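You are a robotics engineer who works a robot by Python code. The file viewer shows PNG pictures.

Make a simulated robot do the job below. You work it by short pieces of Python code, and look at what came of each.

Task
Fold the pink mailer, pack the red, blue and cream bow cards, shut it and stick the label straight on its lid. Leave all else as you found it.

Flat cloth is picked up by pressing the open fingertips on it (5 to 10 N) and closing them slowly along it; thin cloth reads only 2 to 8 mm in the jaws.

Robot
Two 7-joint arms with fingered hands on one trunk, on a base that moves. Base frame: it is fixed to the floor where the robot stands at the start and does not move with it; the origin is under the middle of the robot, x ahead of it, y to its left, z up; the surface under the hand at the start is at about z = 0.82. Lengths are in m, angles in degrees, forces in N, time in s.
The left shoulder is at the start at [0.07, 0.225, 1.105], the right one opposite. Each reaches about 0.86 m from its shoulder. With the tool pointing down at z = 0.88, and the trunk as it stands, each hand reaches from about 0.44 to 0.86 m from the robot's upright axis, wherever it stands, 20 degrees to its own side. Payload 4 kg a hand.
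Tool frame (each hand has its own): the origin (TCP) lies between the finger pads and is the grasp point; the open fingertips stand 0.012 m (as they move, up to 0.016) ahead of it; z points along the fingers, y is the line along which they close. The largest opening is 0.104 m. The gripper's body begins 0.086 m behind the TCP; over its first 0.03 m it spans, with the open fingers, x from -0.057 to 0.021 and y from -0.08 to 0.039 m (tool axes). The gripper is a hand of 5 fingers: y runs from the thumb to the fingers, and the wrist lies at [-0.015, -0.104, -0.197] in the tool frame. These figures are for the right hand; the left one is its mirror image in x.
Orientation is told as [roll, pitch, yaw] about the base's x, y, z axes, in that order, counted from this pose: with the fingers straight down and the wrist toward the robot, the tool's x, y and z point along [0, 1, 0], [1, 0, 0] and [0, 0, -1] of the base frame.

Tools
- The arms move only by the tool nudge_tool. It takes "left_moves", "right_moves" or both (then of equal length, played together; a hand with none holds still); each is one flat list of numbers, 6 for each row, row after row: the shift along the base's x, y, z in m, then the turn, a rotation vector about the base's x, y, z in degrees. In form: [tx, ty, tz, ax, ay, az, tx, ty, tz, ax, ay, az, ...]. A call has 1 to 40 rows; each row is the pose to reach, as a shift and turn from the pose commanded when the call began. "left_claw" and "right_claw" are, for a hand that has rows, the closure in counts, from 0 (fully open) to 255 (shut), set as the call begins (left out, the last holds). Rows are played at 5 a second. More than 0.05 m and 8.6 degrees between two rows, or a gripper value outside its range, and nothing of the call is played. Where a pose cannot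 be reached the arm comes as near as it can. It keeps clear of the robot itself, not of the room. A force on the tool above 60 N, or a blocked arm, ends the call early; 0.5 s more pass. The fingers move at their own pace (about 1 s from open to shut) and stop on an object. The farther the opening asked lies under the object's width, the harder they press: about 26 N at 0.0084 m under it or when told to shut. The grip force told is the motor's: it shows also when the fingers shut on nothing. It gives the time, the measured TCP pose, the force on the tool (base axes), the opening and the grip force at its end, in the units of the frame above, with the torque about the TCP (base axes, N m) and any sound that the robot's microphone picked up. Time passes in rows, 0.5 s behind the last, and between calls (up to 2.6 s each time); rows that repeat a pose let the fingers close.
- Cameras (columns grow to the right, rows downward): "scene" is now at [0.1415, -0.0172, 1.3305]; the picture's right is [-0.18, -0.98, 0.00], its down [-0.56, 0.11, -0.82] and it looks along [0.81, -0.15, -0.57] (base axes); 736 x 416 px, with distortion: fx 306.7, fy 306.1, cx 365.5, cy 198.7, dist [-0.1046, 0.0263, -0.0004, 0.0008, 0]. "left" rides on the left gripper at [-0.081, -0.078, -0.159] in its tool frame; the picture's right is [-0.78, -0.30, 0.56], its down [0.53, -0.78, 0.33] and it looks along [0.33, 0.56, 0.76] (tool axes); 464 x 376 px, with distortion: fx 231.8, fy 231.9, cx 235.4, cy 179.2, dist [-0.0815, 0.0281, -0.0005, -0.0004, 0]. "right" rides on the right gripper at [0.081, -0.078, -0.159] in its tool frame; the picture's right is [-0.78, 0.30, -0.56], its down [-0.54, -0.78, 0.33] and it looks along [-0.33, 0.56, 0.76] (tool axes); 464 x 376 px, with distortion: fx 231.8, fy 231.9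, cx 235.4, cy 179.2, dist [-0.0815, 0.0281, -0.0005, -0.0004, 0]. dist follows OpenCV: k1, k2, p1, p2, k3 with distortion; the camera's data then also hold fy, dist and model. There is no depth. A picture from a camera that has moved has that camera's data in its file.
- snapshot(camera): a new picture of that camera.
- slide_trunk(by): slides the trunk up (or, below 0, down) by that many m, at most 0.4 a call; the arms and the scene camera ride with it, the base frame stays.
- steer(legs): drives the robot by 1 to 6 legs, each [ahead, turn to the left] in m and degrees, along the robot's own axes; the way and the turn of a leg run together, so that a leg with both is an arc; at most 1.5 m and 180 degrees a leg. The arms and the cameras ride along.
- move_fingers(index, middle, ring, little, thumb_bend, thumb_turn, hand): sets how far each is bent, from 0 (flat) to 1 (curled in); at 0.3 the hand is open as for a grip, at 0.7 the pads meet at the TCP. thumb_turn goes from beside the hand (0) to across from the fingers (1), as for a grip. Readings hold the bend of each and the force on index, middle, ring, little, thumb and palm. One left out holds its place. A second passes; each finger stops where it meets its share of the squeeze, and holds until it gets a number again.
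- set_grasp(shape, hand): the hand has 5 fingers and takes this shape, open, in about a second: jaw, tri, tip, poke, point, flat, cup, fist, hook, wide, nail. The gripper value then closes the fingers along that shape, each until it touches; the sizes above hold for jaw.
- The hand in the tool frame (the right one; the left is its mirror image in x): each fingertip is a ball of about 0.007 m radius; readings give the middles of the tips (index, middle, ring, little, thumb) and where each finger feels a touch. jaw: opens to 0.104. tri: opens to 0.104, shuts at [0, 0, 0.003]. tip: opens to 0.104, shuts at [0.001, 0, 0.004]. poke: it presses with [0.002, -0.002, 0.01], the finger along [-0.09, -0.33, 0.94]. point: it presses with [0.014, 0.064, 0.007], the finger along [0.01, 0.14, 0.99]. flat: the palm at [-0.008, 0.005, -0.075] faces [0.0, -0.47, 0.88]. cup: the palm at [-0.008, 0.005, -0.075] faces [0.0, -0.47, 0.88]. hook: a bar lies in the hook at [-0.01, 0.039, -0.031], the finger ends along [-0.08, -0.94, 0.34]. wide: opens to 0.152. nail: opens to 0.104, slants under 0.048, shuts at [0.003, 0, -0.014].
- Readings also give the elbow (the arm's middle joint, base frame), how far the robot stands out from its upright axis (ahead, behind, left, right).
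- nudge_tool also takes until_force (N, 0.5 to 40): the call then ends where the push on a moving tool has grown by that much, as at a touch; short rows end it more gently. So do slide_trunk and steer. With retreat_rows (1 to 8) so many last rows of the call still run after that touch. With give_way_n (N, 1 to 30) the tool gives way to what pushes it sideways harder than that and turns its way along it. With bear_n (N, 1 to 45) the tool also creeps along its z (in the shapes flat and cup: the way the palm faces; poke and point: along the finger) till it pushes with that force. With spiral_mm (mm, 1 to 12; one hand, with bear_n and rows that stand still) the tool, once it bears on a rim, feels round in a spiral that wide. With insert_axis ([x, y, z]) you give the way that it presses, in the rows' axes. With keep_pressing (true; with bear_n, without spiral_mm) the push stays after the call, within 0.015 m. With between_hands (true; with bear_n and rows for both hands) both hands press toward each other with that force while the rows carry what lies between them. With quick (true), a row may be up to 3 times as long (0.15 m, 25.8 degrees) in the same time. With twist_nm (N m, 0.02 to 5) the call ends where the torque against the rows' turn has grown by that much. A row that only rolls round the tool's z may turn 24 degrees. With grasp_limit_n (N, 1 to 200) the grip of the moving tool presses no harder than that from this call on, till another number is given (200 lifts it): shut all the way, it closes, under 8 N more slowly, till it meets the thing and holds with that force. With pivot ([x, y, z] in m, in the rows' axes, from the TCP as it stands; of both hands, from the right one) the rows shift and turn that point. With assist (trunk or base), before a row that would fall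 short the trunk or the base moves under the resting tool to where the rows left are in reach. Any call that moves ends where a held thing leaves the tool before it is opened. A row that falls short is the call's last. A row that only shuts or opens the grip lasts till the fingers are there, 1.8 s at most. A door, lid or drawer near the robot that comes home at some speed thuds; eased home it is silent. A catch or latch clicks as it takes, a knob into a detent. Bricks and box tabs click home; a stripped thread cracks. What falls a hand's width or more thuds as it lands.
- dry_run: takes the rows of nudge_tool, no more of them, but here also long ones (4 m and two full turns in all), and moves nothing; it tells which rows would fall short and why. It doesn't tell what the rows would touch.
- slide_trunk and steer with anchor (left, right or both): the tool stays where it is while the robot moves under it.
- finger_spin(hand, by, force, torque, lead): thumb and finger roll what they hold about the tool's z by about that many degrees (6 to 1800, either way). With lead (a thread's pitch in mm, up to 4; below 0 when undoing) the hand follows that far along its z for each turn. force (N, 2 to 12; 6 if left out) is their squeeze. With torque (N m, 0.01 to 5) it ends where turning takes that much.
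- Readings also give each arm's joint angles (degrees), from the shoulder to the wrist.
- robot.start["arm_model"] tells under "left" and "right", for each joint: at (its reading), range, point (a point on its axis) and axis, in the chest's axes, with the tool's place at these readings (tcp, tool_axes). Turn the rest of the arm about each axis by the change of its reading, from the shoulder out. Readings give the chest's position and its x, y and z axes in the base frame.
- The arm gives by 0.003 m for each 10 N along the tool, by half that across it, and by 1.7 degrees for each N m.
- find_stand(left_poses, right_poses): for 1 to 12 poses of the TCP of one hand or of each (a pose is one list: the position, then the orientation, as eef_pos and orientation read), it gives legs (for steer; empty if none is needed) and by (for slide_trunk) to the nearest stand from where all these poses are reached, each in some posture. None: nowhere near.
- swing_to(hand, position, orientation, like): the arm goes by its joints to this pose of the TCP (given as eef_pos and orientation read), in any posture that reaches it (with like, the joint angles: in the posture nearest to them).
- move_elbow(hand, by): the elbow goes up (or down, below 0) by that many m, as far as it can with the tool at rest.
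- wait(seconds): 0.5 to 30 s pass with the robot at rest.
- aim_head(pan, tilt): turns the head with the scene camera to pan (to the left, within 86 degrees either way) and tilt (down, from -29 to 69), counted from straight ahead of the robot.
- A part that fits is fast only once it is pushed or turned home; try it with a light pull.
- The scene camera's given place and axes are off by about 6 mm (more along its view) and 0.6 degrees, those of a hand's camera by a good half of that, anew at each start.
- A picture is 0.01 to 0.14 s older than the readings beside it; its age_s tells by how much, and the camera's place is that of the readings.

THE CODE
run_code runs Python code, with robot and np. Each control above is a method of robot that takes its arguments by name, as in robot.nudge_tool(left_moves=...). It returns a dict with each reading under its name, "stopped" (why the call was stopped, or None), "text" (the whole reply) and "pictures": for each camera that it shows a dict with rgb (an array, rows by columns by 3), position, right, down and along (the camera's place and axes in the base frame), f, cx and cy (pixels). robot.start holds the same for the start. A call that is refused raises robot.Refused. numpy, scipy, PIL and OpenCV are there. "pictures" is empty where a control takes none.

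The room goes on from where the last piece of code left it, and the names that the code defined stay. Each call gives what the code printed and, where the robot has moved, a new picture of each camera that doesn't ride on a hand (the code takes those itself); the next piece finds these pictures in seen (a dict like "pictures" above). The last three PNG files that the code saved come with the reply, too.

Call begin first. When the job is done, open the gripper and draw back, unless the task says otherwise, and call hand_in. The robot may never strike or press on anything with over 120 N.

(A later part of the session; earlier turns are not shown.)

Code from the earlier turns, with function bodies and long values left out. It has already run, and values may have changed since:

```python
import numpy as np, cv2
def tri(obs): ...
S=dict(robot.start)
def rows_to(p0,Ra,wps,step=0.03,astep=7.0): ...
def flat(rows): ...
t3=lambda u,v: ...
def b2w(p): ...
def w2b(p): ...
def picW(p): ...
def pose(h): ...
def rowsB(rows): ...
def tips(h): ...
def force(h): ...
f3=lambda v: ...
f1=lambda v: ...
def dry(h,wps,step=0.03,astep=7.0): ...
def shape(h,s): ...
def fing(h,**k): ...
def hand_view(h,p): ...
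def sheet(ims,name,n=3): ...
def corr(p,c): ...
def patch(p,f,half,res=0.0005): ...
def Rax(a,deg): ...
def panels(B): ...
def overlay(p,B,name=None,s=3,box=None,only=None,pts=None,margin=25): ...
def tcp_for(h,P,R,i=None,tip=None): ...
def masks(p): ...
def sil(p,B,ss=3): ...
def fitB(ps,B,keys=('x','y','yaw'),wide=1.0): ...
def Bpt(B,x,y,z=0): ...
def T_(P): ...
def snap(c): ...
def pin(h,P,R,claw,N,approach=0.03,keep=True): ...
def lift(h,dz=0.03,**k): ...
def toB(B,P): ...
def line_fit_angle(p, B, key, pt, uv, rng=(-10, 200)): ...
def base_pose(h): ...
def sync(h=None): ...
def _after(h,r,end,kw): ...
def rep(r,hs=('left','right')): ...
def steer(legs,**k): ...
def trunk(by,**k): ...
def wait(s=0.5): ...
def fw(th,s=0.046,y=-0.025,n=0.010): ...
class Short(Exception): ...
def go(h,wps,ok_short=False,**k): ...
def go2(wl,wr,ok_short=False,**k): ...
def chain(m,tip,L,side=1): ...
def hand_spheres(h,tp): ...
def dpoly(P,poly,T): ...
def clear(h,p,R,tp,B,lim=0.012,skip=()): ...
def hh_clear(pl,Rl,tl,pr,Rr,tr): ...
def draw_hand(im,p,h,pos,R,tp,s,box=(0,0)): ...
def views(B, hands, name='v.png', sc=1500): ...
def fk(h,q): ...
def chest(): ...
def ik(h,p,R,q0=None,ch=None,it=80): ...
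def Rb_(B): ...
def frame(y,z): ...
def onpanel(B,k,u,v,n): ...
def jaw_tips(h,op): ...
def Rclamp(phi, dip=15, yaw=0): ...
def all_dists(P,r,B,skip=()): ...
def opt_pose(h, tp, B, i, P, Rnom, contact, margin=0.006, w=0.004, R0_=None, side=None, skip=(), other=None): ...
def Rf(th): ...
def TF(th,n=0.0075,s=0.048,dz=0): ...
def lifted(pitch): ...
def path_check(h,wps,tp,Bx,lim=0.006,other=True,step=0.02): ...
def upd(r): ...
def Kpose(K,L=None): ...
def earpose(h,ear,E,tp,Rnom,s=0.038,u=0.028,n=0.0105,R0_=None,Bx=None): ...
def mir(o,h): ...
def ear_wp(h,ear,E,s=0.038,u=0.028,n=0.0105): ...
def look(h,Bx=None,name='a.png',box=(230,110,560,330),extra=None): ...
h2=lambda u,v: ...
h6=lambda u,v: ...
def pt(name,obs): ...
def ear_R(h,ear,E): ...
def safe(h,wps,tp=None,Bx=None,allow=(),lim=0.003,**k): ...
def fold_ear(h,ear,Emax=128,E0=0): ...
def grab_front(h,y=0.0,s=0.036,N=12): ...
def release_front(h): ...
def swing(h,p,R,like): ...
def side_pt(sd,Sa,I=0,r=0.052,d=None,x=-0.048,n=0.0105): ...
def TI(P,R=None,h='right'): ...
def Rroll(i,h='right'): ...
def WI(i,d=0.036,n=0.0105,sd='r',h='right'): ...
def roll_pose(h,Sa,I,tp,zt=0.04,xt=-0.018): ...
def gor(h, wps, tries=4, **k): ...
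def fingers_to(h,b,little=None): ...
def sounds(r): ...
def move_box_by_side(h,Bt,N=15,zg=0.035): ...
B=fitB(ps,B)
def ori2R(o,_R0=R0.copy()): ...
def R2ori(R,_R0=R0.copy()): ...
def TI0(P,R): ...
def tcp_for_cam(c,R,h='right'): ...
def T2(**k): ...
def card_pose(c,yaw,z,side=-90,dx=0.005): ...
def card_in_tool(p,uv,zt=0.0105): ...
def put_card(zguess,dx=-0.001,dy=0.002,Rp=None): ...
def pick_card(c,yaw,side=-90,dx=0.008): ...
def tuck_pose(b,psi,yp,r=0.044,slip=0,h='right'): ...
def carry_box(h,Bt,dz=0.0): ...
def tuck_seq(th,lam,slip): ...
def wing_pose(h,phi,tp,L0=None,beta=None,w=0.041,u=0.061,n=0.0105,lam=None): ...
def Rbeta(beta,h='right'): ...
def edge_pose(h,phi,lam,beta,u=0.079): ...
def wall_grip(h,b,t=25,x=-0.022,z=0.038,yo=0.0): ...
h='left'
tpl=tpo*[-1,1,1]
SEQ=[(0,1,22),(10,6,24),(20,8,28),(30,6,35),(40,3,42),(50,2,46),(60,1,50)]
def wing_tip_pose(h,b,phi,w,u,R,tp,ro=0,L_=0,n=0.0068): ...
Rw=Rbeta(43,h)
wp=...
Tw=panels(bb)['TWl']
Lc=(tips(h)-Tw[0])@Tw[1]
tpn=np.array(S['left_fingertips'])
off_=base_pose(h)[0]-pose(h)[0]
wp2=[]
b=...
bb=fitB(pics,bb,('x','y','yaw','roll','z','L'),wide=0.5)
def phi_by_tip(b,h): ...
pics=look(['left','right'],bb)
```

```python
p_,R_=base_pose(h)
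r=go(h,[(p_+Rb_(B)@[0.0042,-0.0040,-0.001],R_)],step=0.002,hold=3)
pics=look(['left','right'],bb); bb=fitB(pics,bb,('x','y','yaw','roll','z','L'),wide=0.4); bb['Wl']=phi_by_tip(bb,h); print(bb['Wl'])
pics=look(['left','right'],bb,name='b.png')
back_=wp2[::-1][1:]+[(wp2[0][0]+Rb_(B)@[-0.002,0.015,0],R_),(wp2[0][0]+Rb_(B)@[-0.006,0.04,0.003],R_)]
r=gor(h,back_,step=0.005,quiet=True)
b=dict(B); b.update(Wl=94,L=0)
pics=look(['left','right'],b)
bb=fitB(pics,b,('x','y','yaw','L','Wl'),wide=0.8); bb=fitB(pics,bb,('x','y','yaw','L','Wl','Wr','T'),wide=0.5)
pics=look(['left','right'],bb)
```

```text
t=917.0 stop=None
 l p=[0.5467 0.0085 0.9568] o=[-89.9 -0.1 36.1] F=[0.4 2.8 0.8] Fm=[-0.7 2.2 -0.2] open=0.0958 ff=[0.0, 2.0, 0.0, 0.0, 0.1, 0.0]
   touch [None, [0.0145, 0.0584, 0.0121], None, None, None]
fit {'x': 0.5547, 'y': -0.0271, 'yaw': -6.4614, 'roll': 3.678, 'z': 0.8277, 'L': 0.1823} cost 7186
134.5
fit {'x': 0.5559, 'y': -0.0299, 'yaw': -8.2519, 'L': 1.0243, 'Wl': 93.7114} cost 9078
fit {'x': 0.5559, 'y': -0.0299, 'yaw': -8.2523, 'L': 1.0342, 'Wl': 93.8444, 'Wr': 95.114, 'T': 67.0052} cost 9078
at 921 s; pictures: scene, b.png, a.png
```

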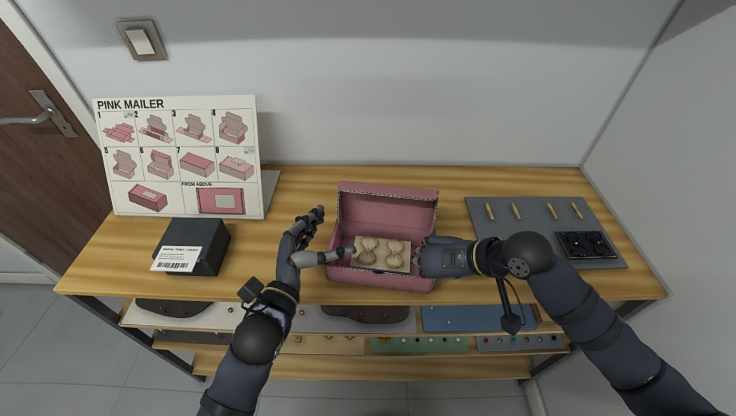

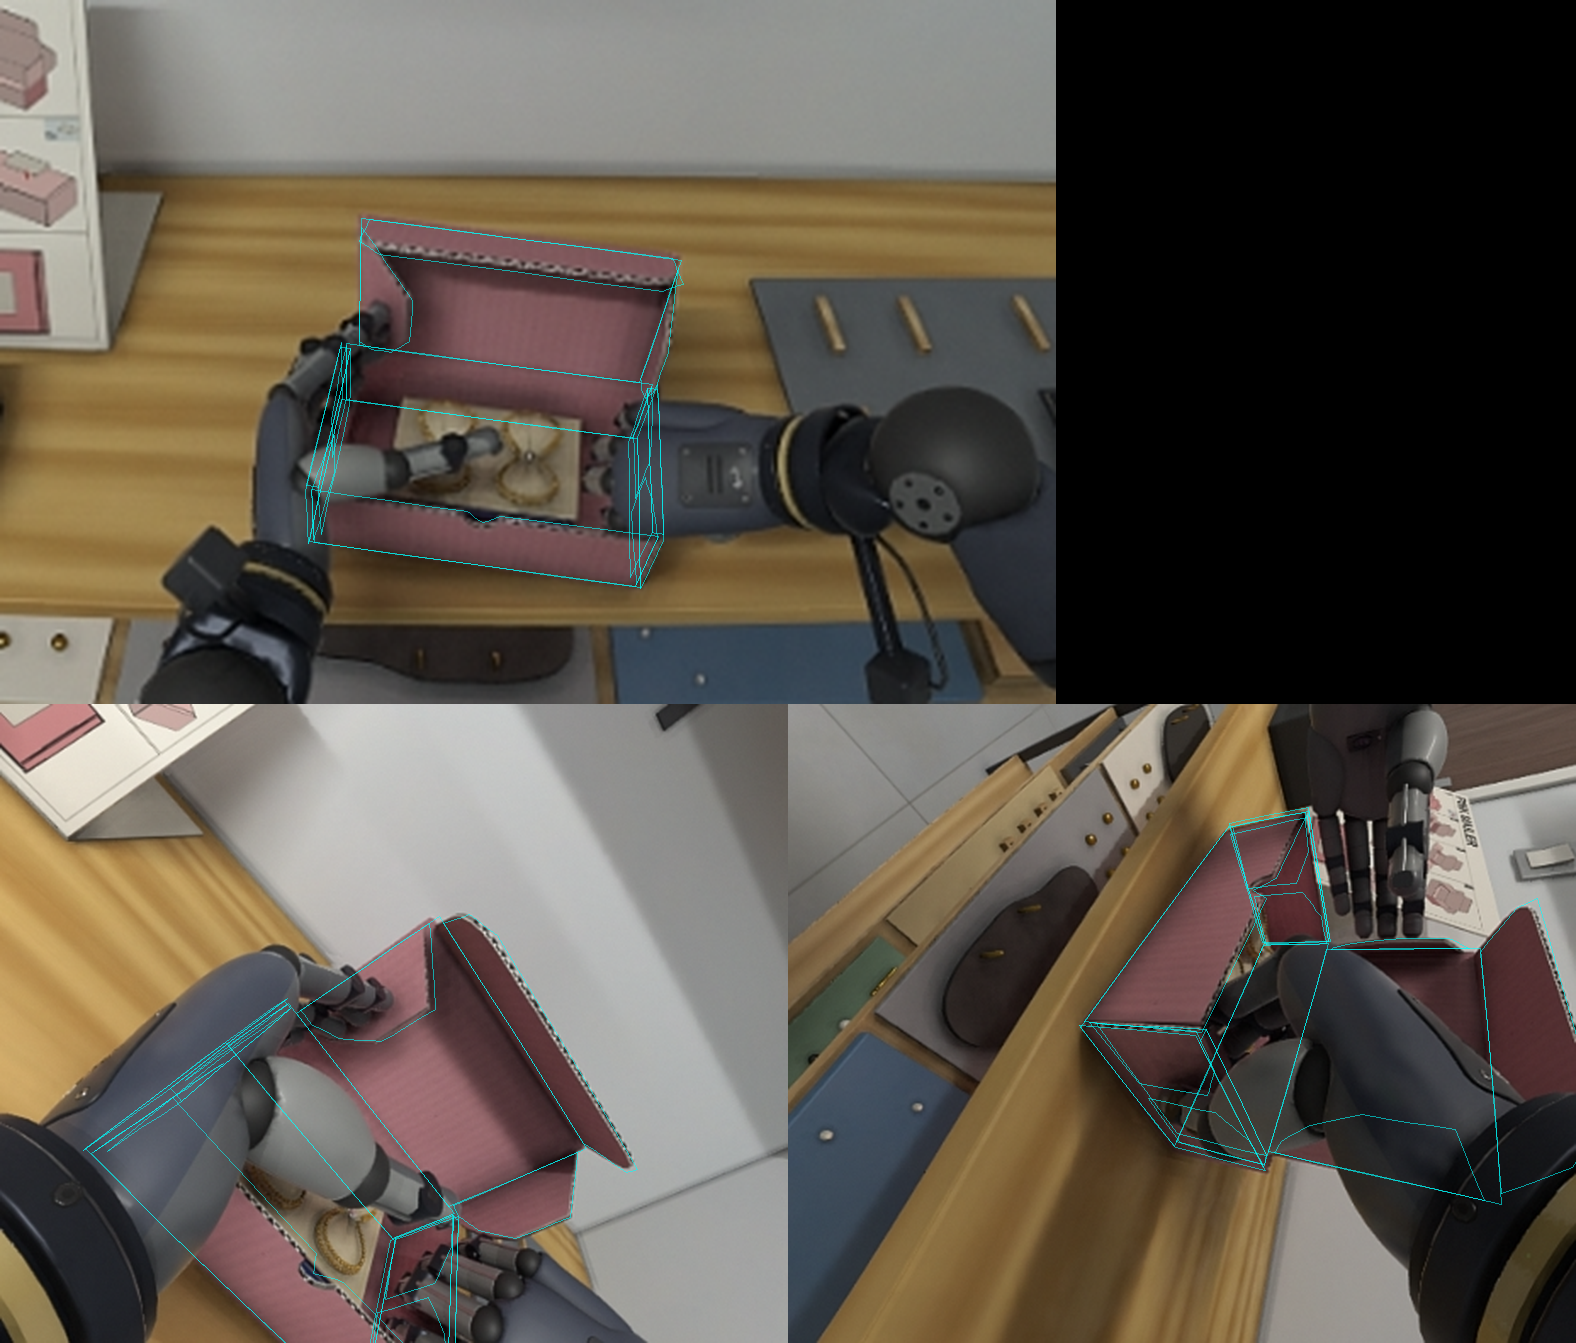

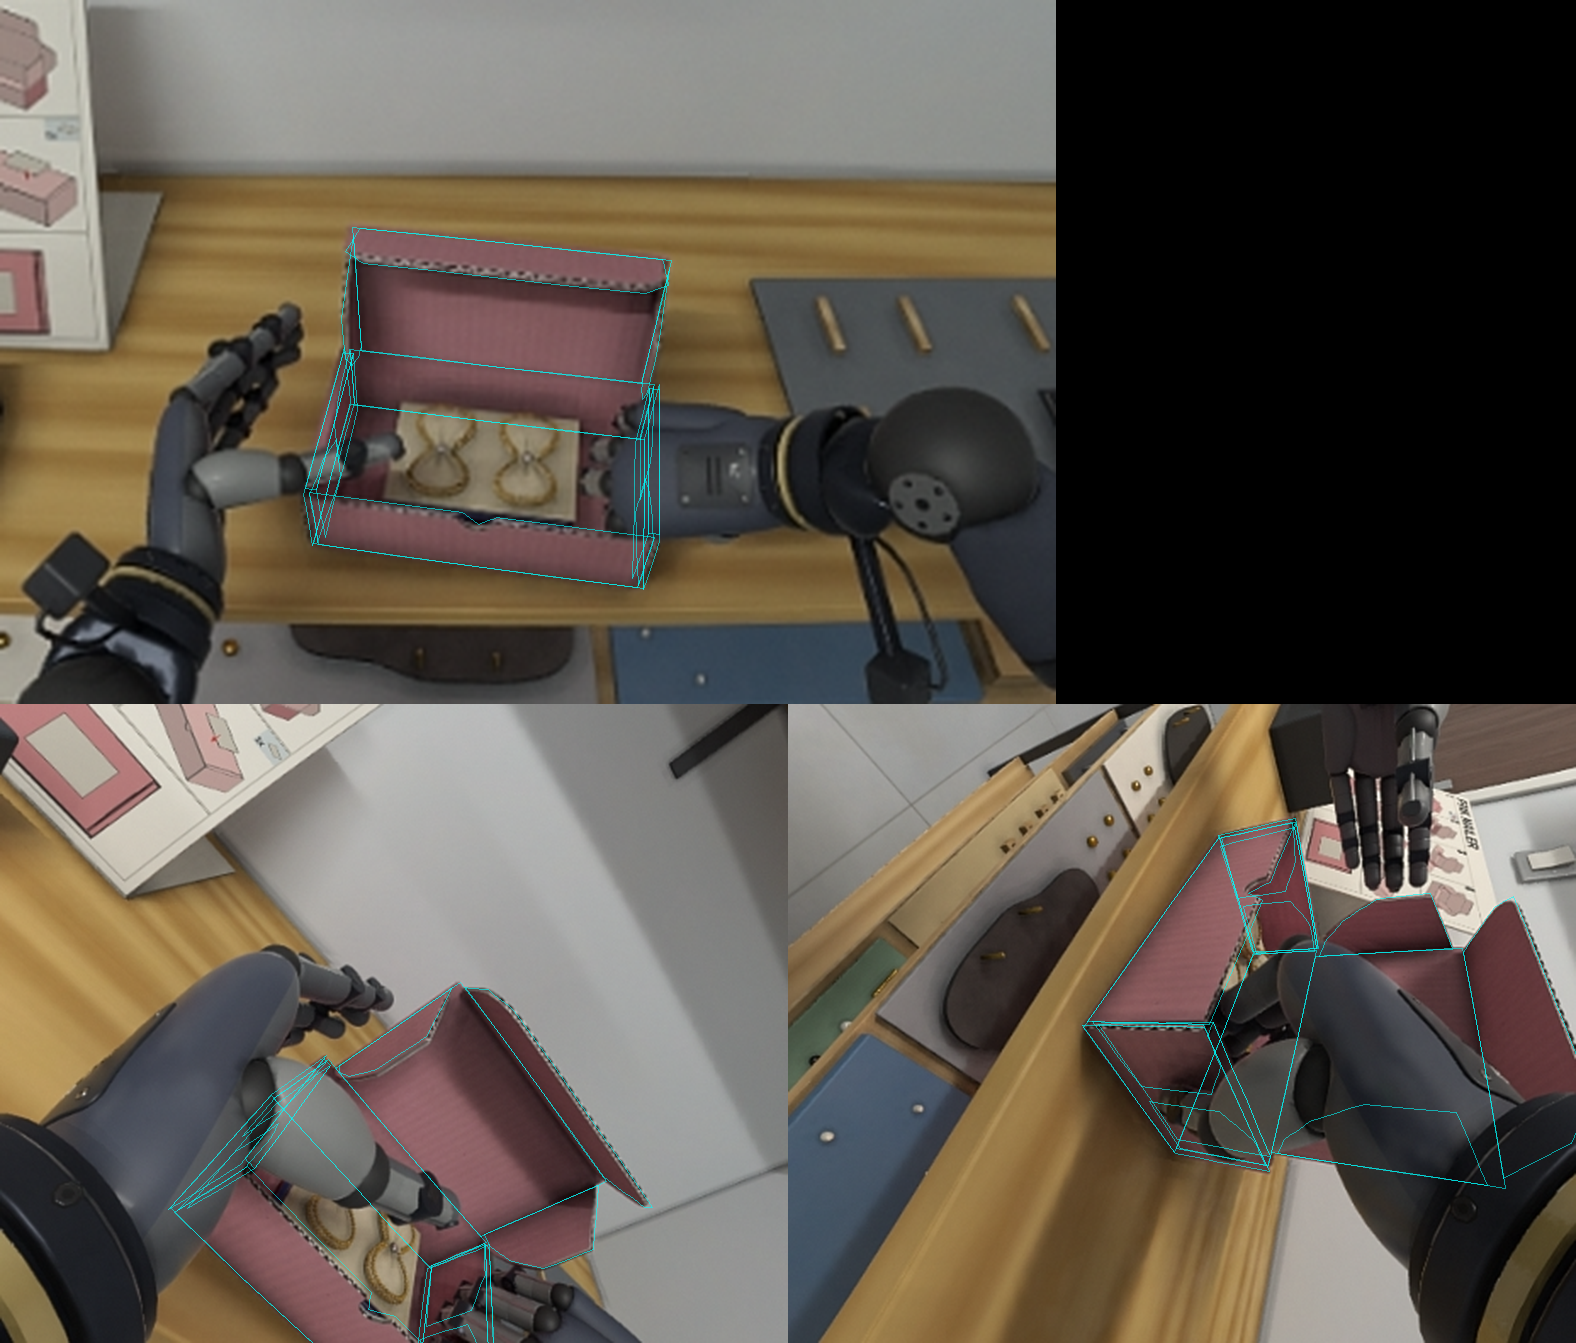

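```python
B.update({k:bb[k] for k in('x','y','yaw','L','Wl')}); B['Wr']=94.5
p_,R_=base_pose('left')
wp=[(p_+np.array([0,0.06,0.03]),Rbeta(30,'left')),(np.array([0.56,0.16,1.02]),Rbeta(5,'left'))]
r=safe('left',wp,quiet=True); print(S['left_joint angles'])
r=safe('left',[(np.array([0.56,0.17,1.0]),mir([0,-15,85],'left'))],quiet=True); print(S['left_joint angles'])
h='right'; p_,R_=base_pose(h); r=go(h,[(np.r_[p_[:2],0.8615],R_)],step=0.003,hold=1)
carry_box('right',dict(x=0.55,y=-0.03,yaw=8))
pics=look(['left','right'],B)
bb=fitB(pics,B,('x','y','yaw'),wide=1.5); bb=fitB(pics,bb,('x','y','yaw','L'),wide=0.6); B.update(bb)
p_,R_=base_pose(h)
r=go(h,[(p_,R_)],claw=188,hold=4,grasp_limit_n=200); sync(h); p_,R_=pose(h)
r=gor(h,[(p_-R_[:,2]*0.05+[0,0,0.012],R_)],step=0.01,quiet=True)
pics=look(['left','right'],B)
bb=fitB(pics,B,('x','y','yaw','L'),wide=0.6); B.update(bb)
```

```text
[46.1, 67.3, -70.8, 104.8, 17.3, 25.5, 138.4]
[81.9, 57.6, -84.6, 96.7, -51.1, 56.9, 119.1]
t=928.9 stop=None
 r p=[0.5245 -0.1319 0.8614] o=[-30.3 0.1 89.3] F=[-0.4 0.4 -0.9] open=0.001 ff=[13.9, 3.8, 2.2, 0.0, 19.7, 0.1]
   touch [[0.0059, 0.004, 0.0033], [-0.0121, 0.0031, 0.0029], [-0.0273, 0.0009, -0.001], None, [0.0, -0.0058, 0.0025]]
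t=931.7 stop=None
 r p=[0.5469 -0.1369 0.8631] o=[-30.2 0.0 105.7] F=[0.4 1.0 0.3] open=0.0011 ff=[14.9, 3.8, 1.5, 0.0, 20.4, 0.0]
   touch [[0.0055, 0.0056, 0.0038], [-0.0114, 0.0025, 0.0032], [-0.0267, -0.0006, -0.0017], None, [-0.0011, -0.0058, 0.0033]]
fit {'x': 0.557, 'y': -0.0303, 'yaw': 4.063} cost 3427
fit {'x': 0.5572, 'y': -0.0302, 'yaw': 4.2039, 'L': 0.0731} cost 3382
t=933.8 stop=None
 r p=[0.5466 -0.1368 0.8635] o=[-30.2 0.0 105.7] F=[-0.3 -0.5 0.2] Fm=[0.0 0.1 -0.2] open=0.0266 ff=[0.0, 0.1, 0.1, 0.0, 0.1, 0.0]
fit {'x': 0.5515, 'y': -0.0297, 'yaw': 5.6741, 'L': 0.0647} cost 3609
at 936 s; pictures: scene, a.png
```

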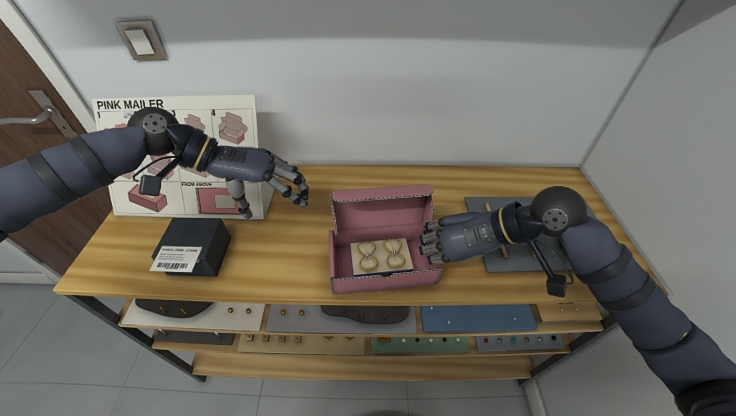

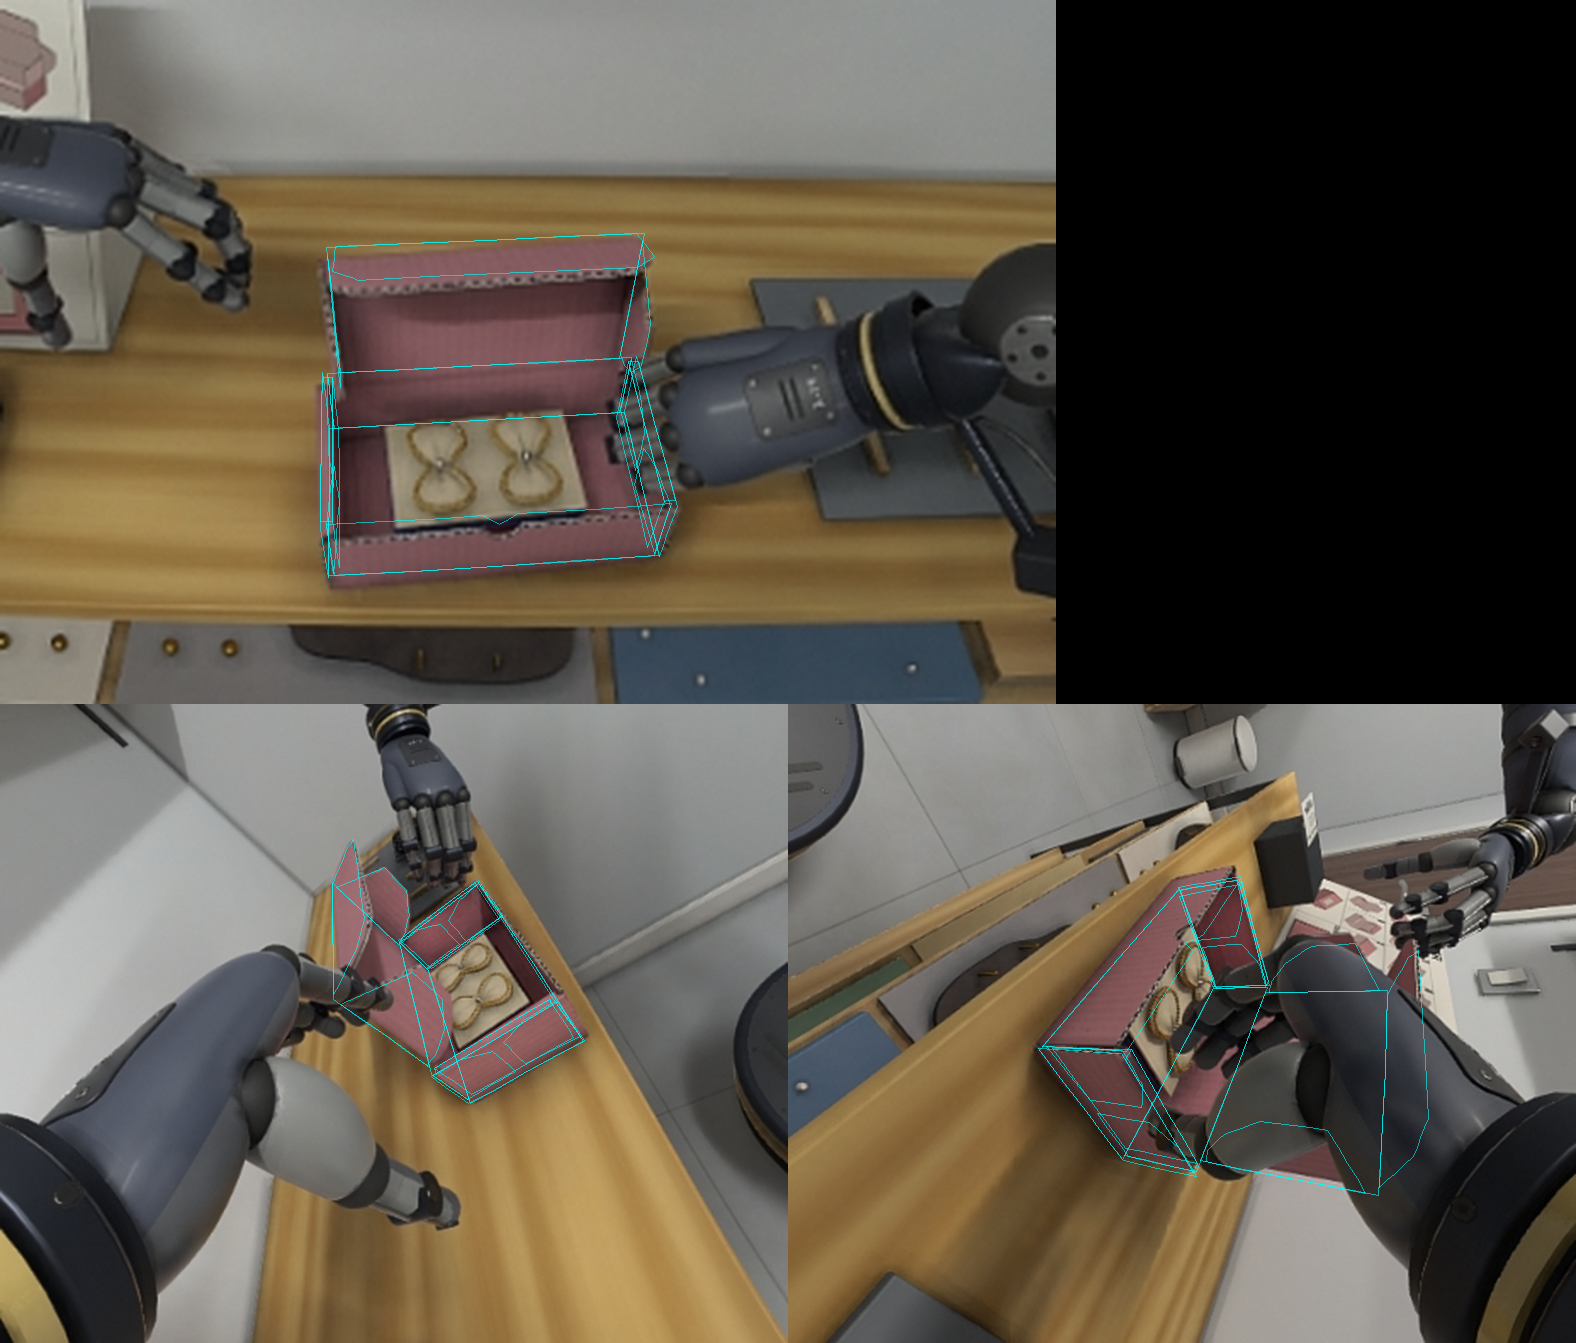

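```python
def clamp_pose(b0,L,th,tp,r=0.038,yc=0.0,n=0.008,yaw=0,gap=0.0):
    b=dict(b0); b['L']=L; b['T']=th
    Pt=onpanel(b,'T',r,yc,-n); TL=panels(b)['TL']; best=None
    for pit in np.arange(-80,60,0.25):
        R=Rb_(b)@ori2R([0,pit,yaw]); Lc=(Pt+R@(tp[1]-tp[4])-TL[0])@TL[1]
        if Lc[0]<0.125 and (best is None or abs(Lc[2]+n+gap)<best[0]): best=(abs(Lc[2]+n+gap),pit,Lc[0],R)
    return (Pt-best[3]@tp[4],best[3]),b,best[:3]
def stop_pose(b,tilt=-15,pit=0,yc=0.035,z=0.042,tp=None,gap=0.0):
    R=Rb_(b)@Rax([0,1,0],-tilt)@mir([0,pit,90],'left')
    # turn so that index and thumb are equally far from the back wall
    d=Rb_(b).T@R@(tp[0]-tp[4]); R=Rb_(b)@Rax([0,0,1],-np.degrees(np.arctan2(d[0],-d[1])))@Rb_(b).T@R
    mid=(tp[0]+tp[4])/2
    return Bpt(b,0.0592+0.0015+0.003+0.007+gap,yc,z)-R@mid,R
tls=jaw_tips('left',0.07)
for tilt in (-10,-20,-30):
    Ps,Rs=stop_pose(B,tilt,tp=tls); q,e,el=ik('left',Ps,Rs,[50,35,-55,80,70,-70,-50])
    print(tilt,np.round(Ps,3),np.round(q),round(e,3),np.round(el,2),clear('left',Ps,Rs,tls,B,0.01),np.round(toB(B,Ps+tls@Rs.T)[[0,1,4]],3).tolist())
Ps,Rs=stop_pose(B,-20,tp=tls)
for op in (0.045,0.06):
  tpr=jaw_tips('right',op); q=np.array([50,30,-40,100,40,-60,0.]); print('opening',op)
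  for L,th in ((0,67),(10,80),(20,92),(35,100),(50,106),(60,108),(70,108)):
    (P_,R_),b,inf=clamp_pose(B,L,th,tpr); q,e,el=ik('right',P_,R_,q)
    print(L,th,np.round(inf,3),np.round(q),round(e,3),clear('right',P_,R_,tpr,b,0.006),hh_clear(Ps,Rs,tls,P_,R_,tpr))
```

```text
-10 [0.622 0.013 0.868] [ 61.  16. -61.  65.  88. -72. -41.] 0.0 [0.4  0.31 1.05] {'K': ('thumb', -1), 'L': ('thumb', -1), 'T': ('flange', 8), 'Wl': ('thumb', 8)} [[0.071, -0.007, 0.042], [0.087, -0.006, 0.039], [0.071, 0.077, 0.042]]
-20 [0.622 0.013 0.867] [ 63.  11. -61.  51.  95. -79. -46.] 0.0 [0.41 0.28 1.06] {'K': ('index_tip', 0), 'L': ('thumb', 2)} [[0.071, -0.007, 0.043], [0.087, -0.006, 0.037], [0.071, 0.077, 0.041]]
-30 [0.623 0.013 0.867] [ 66.   3. -58.  31.  99. -88. -52.] 0.0 [0.42 0.23 1.07] {'K': ('index_tip', 0), 'L': ('index', 6)} [[0.071, -0.007, 0.043], [0.085, -0.006, 0.035], [0.071, 0.077, 0.041]]
opening 0.045
0 67 [ 0.    48.     0.095] [ 93.   8. -93.  53. 101. -98.  41.] 0.0 {'L': ('index_tip', -2), 'T': ('thumb_tip', -2)} ('palm', 'index', 17)
10 80 [ 0.    32.25   0.091] [ 96.  19. -94.  82.  92. -86.  58.] 0.0 {'L': ('middle_tip', -2), 'T': ('thumb_tip', -3)} ('index', 'middle', 25)
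20 92 [ 0.    19.     0.086] [ 95.  25. -95. 100.  77. -81.  71.] 0.0 {'L': ('index_tip', -3), 'T': ('thumb_tip', -2)} ('index', 'middle', 33)
35 100 [0.    3.    0.081] [ 89.  29. -95. 117.  53. -82.  87.] 0.0 {'L': ('index_tip', -2), 'T': ('thumb_tip', -2)} ('index', 'middle', 47)
50 106 [  0.    -11.75    0.077] [ 76.  31. -93. 127.  25. -91.  92.] 0.0 {'L': ('index_tip', -3), 'T': ('thumb_tip', -3)} ('index', 'middle', 59)
60 108 [  0.    -21.5     0.076] [ 53.  31. -82. 130.  -1. -95.  81.] 0.0 {'L': ('index_tip', -3), 'T': ('thumb_tip', -2)} ('index', 'middle', 66)
70 108 [  0.    -31.5     0.076] [ 22.  26. -63. 130. -28. -83.  62.] 0.0 {'F': ('thumb_tip', 2), 'L': ('index_tip', -3), 'T': ('thumb_tip', -3)} ('index', 'middle', 72)
opening 0.06
0 67 [ 0.    58.25   0.076] [  89.   -1.  -91.   33.  101. -107.   31.] 0.0 {'L': ('index_tip', -3), 'T': ('thumb_tip', -2)} ('palm', 'index', 0)
10 80 [ 0.    44.25   0.071] [ 93.  13. -95.  67. 100. -92.  49.] 0.0 {'L': ('middle_tip', -2), 'T': ('thumb_tip', -3)} ('index', 'middle', 6)
20 92 [ 0.    32.     0.065] [ 93.  21. -95.  86.  89. -84.  61.] 0.0 {'L': ('index_tip', -2), 'T': ('thumb_tip', -2)} ('index', 'middle', 11)
35 100 [ 0.   16.5   0.06] [ 90.  27. -95. 105.  69. -80.  76.] 0.0 {'L': ('index_tip', -2), 'T': ('thumb_tip', -2)} ('index', 'middle', 23)
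50 106 [0.    1.5   0.056] [ 83.  30. -94. 118.  45. -84.  88.] 0.0 {'L': ('middle_tip', -2), 'T': ('thumb_tip', -3)} ('index', 'middle', 37)
60 108 [ 0.    -8.25   0.054] [ 73.  31. -92. 124.  26. -89.  90.] 0.0 {'L': ('index_tip', -3), 'T': ('thumb_tip', -2)} ('index', 'middle', 43)
70 108 [  0.    -18.25    0.054] [ 53.  31. -82. 127.   2. -92.  81.] 0.0 {'F': ('thumb_tip', 2), 'L': ('index_tip', -3), 'T': ('thumb_tip', -3)} ('index', 'middle', 48)
at 936 s; pictures: none, as the robot has not moved
```

```python
h='left'
p_,R_=base_pose(h); go(h,[(p_,R_)],claw=82,hold=3,quiet=True); tls=np.array(S['left_fingertips']); print(S['left_opening'])
Ps,Rs=stop_pose(B,-24,tp=tls,gap=0.001,yc=0.03)
Pa,Ra=stop_pose(B,-12,tp=tls,gap=0.028,yc=0.03)
wp=[(np.array([0.64,0.15,0.95]),Ra),(Pa+[0,0.05,0.03],Ra),(Pa,Ra),(Ps+Rb_(B)@[0.008,0,0],Rs)]
print(path_check(h,wp,tls,B,0.015)); print(dry(h,wp+[(Ps,Rs)]))
r=safe(h,wp,tp=tls,quiet=True)
r=go(h,[(Ps,Rs)],step=0.002,hold=1); print(S['left_joint angles'])
pics=look(['left','right'],B)
bb=fitB(pics,B,('x','y','yaw','L'),wide=0.6)
```

```text
0.069
{'K': ('index_tip', 9, 16), 'L': ('index', 13, 16)}
every row is in reach
t=941.8 stop=None
 l p=[0.6241 0.0080 0.8674] o=[-23.9 -0.1 -80.4] F=[-0.3 -0.2 -0.2] open=0.069 ff=[0.0, 0.0, 0.0, 0.0, 0.0, 0.0]
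[75.6, 10.9, -91.6, 44.1, -52.3, 70.5, 127.7]
fit {'x': 0.5512, 'y': -0.0276, 'yaw': 5.9889, 'L': -0.4986} cost 4961
at 942 s; pictures: scene, a.png
```

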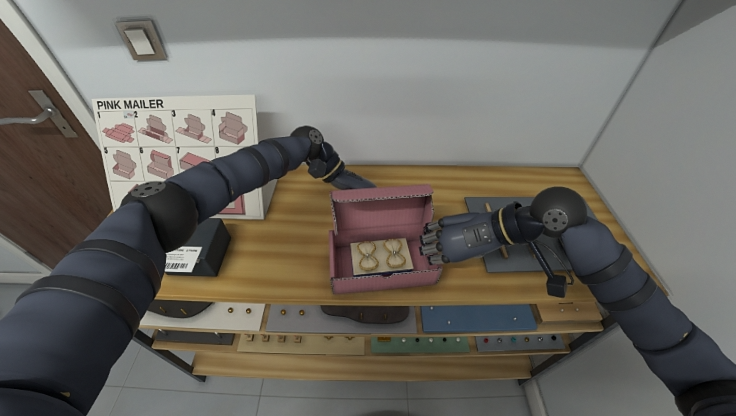

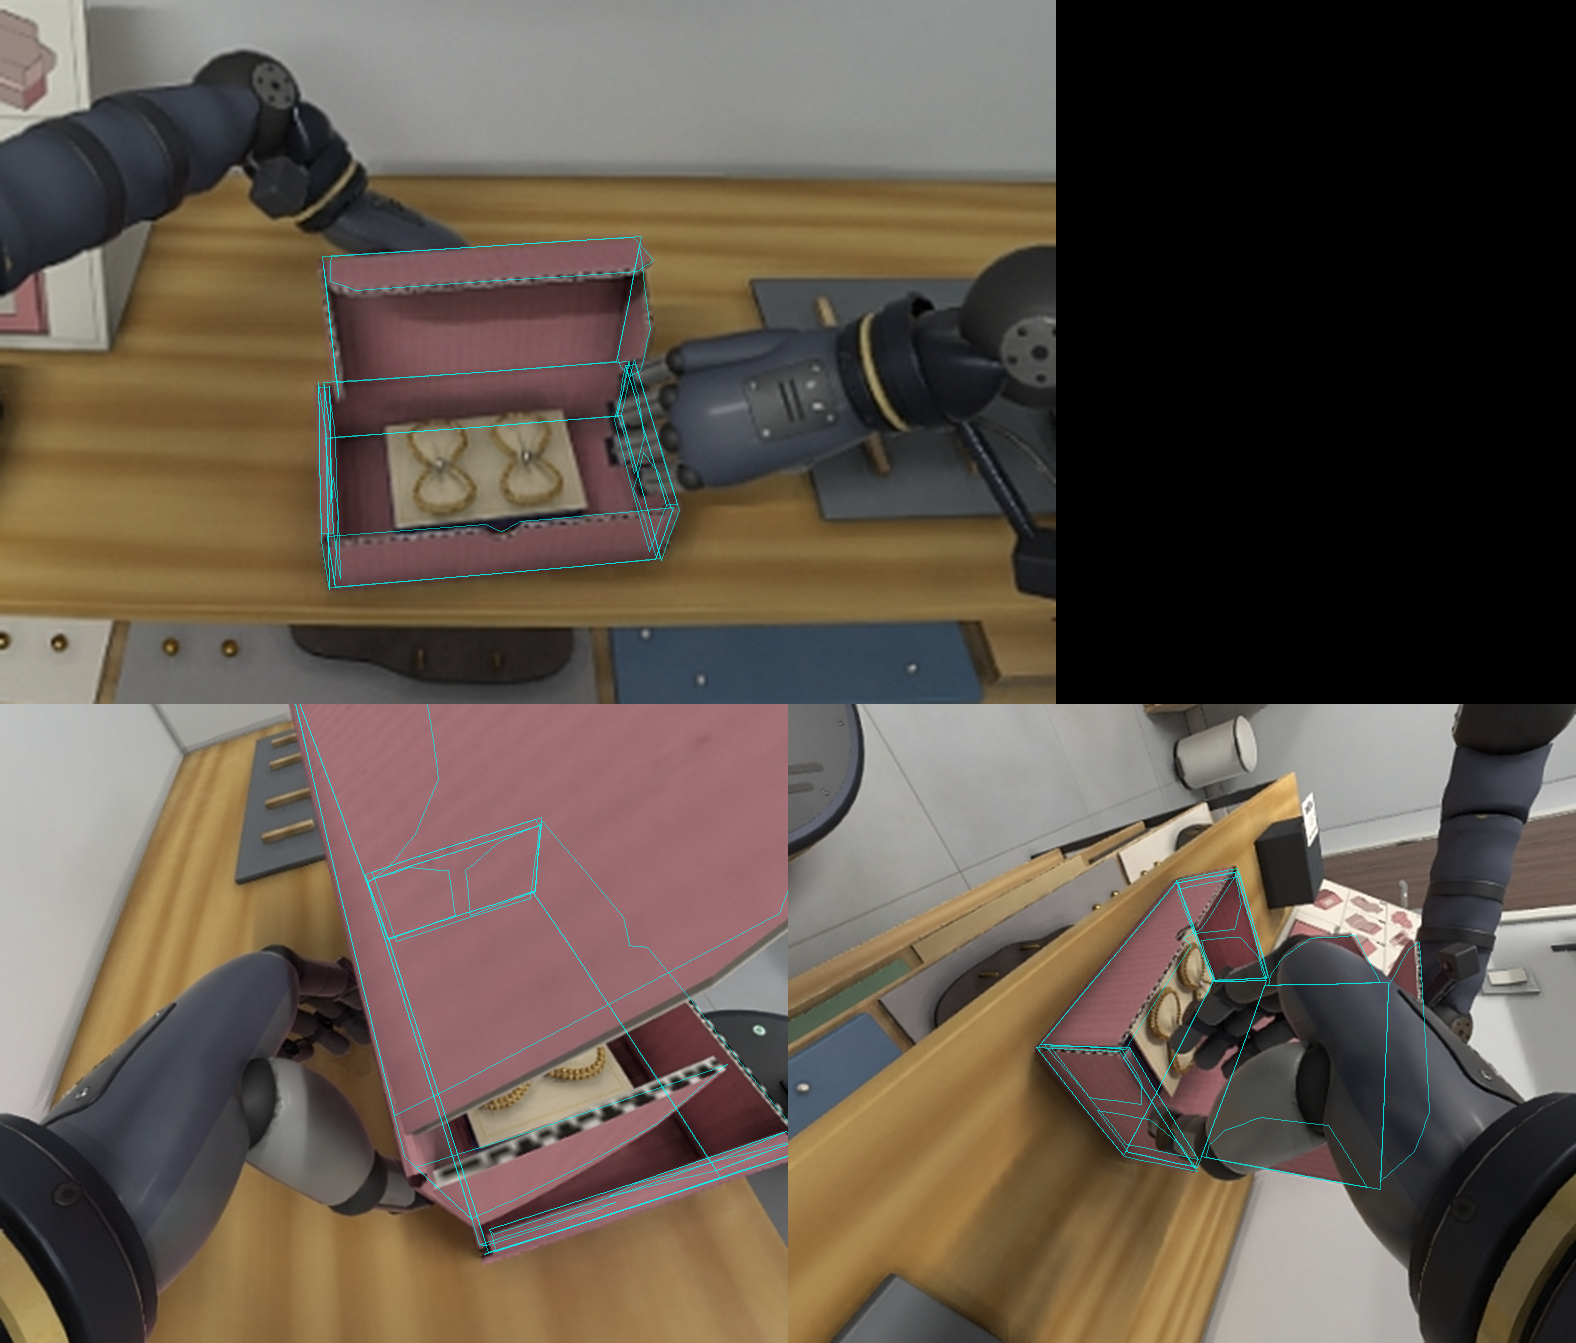

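```python
h='right'; B['y']=-0.029; B['yaw']=5.8
p_,R_=base_pose(h)
r=safe(h,[(p_+[-0.01,-0.03,0.10],R_)],claw=143,quiet=True); tpr=np.array(S['right_fingertips']); print(S['right_opening'])
def thumb_pose(b0,L,th,tp,pit,r=0.038,yc=0.003,n=0.008):
    b=dict(b0); b['L']=L; b['T']=th; R=Rb_(b)@ori2R([0,pit,0]); return (onpanel(b,'T',r,yc,-n)-R@tp[4],R),b
(P0_,R0r),b=thumb_pose(B,0,67,tpr,20,n=0.025)
wp=[(np.array([0.54,-0.14,1.07]),ori2R([0,5,45])),(P0_+[0,0,0.015],R0r),(P0_,R0r)]
seq=[thumb_pose(B,0,67,tpr,20),thumb_pose(B,10,78,tpr,20),clamp_pose(B,22,91,tpr,yc=0.003)[:2]]
pl_,Rl_=pose('left')
for (P_,R_),b in seq: print(R2ori(R_).round(),clear(h,P_,R_,tpr,b,0.01),hh_clear(pl_,Rl_,tls,P_,R_,tpr))
print([hh_clear(pl_,Rl_,tls,*w,tpr) for w in wp]); print(dry(h,wp+[s[0] for s in seq]))
r=safe(h,wp,quiet=True,hold=1); print(S['right_joint angles'])
pics=look(['left','right'],B)
```

```text
0.0443
[-0. 20.  6.] {'T': ('thumb_tip', -2)} ('palm', 'index_tip', 33)
[-0. 20.  6.] {'L': ('index_tip', 7), 'T': ('thumb_tip', -2)} ('index', 'middle', 36)
[ 0. 19.  6.] {'L': ('middle_tip', -2), 'T': ('thumb_tip', -3)} ('index', 'middle', 35)
[('index', 'middle', 160), ('palm', 'index_tip', 58), ('palm', 'index_tip', 45)]
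every row is in reach
[78.3, 15.2, -63.2, 83.1, 60.5, -101.8, 53.4]
at 947 s; pictures: scene, a.png
```

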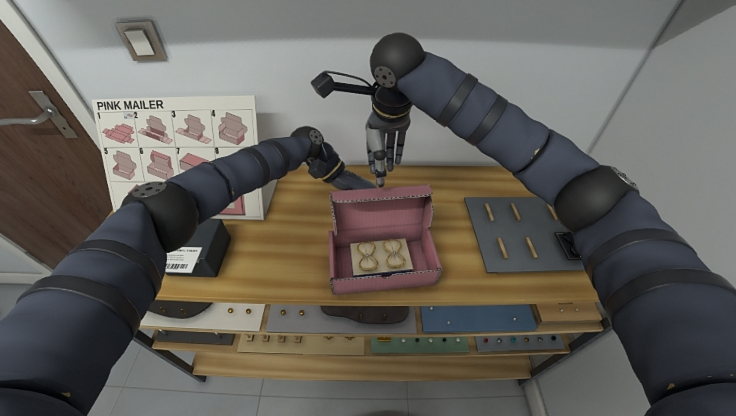

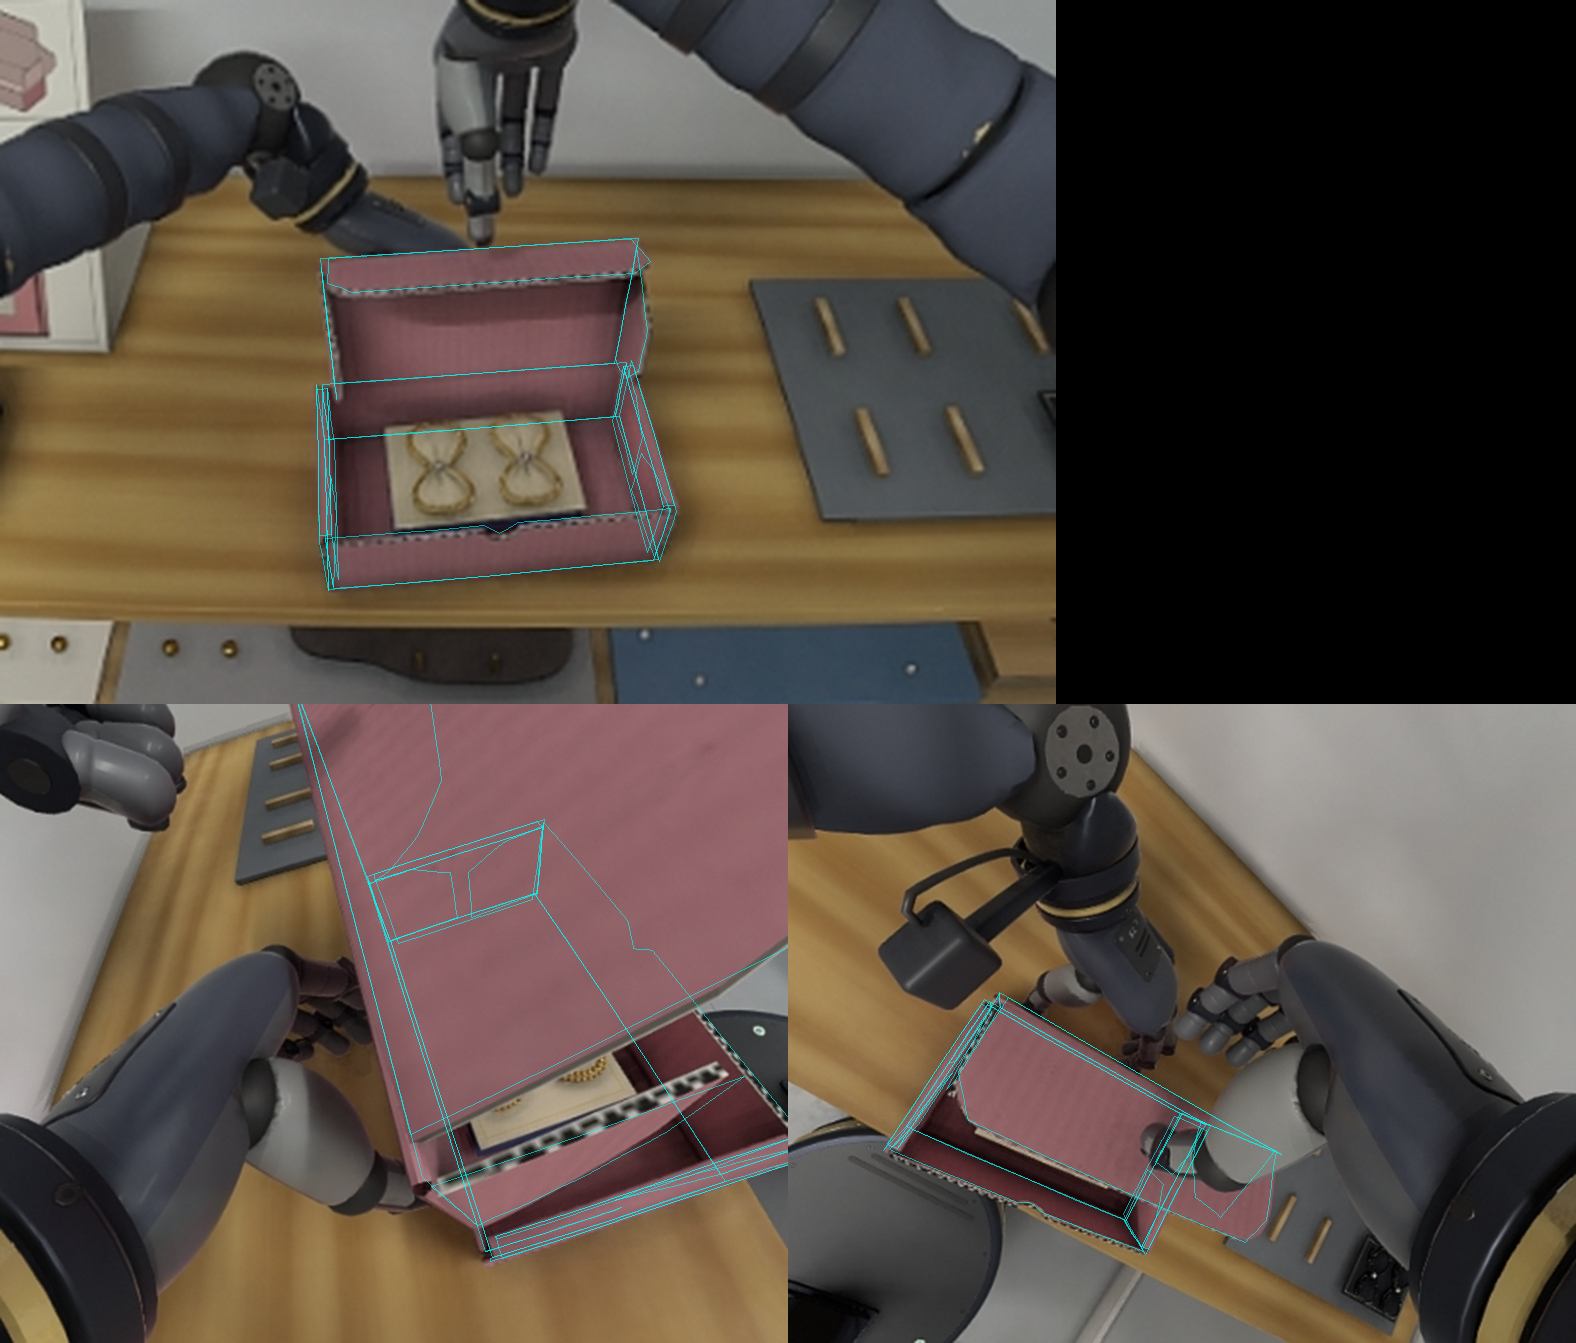

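```python
import inspect
print(B)
for hh in ['left','right']:
    print(hh, pose(hh)[0].round(4), R2ori(pose(hh)[1]), S[hh+'_joint angles'])
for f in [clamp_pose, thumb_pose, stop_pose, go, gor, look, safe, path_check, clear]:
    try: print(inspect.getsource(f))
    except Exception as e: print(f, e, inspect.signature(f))
pics=look(['left','right'],B)
```

```text
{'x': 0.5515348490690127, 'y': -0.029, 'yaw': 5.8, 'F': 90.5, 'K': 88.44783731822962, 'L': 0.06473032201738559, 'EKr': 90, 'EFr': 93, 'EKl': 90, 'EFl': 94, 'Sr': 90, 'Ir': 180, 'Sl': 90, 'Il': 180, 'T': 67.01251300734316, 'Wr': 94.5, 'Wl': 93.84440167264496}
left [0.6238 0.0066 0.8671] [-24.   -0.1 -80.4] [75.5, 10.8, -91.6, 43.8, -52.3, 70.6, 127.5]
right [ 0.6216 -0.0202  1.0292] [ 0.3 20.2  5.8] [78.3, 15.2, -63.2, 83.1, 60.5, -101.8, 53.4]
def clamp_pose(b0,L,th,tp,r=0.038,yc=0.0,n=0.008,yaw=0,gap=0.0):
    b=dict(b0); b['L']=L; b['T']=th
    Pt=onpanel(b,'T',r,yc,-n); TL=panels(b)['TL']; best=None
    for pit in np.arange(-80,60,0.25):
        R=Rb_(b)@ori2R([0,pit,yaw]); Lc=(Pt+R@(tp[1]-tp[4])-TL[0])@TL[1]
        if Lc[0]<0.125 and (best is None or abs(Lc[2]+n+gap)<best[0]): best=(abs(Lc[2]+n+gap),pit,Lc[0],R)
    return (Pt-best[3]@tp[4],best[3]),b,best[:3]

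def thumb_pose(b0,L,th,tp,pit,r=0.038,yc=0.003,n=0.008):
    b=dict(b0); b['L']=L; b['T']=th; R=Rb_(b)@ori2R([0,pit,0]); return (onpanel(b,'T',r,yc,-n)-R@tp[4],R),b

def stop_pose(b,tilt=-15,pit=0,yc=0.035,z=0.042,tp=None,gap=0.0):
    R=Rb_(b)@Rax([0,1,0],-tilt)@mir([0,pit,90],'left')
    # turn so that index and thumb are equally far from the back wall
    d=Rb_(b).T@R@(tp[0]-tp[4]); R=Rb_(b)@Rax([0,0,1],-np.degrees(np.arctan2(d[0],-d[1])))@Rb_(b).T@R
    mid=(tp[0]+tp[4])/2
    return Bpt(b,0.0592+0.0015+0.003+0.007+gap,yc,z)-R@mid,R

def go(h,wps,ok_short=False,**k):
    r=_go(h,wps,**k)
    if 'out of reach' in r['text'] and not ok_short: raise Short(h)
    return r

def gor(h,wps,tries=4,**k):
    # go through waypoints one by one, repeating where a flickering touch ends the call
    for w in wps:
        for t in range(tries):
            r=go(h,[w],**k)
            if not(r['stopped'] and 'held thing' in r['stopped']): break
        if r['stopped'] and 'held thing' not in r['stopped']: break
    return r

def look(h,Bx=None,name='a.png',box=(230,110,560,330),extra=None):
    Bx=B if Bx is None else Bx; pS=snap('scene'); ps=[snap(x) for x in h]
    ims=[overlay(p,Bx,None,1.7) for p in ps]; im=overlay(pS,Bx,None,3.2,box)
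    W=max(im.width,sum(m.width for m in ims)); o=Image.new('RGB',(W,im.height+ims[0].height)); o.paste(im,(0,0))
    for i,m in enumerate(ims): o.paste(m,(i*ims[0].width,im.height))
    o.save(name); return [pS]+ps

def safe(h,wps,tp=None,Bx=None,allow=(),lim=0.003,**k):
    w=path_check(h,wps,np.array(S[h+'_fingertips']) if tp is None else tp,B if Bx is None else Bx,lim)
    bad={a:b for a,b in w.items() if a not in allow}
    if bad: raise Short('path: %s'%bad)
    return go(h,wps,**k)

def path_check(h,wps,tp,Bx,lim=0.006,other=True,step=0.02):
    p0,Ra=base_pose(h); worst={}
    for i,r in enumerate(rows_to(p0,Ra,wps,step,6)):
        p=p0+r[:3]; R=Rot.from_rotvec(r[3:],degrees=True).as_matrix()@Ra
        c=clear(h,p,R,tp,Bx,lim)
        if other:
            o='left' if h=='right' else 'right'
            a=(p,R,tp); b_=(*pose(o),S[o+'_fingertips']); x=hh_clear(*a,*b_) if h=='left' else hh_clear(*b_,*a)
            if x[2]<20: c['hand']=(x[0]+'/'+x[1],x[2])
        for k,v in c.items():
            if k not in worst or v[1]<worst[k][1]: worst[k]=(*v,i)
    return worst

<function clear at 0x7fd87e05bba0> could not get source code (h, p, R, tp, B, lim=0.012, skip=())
at 947 s; pictures: a.png
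```

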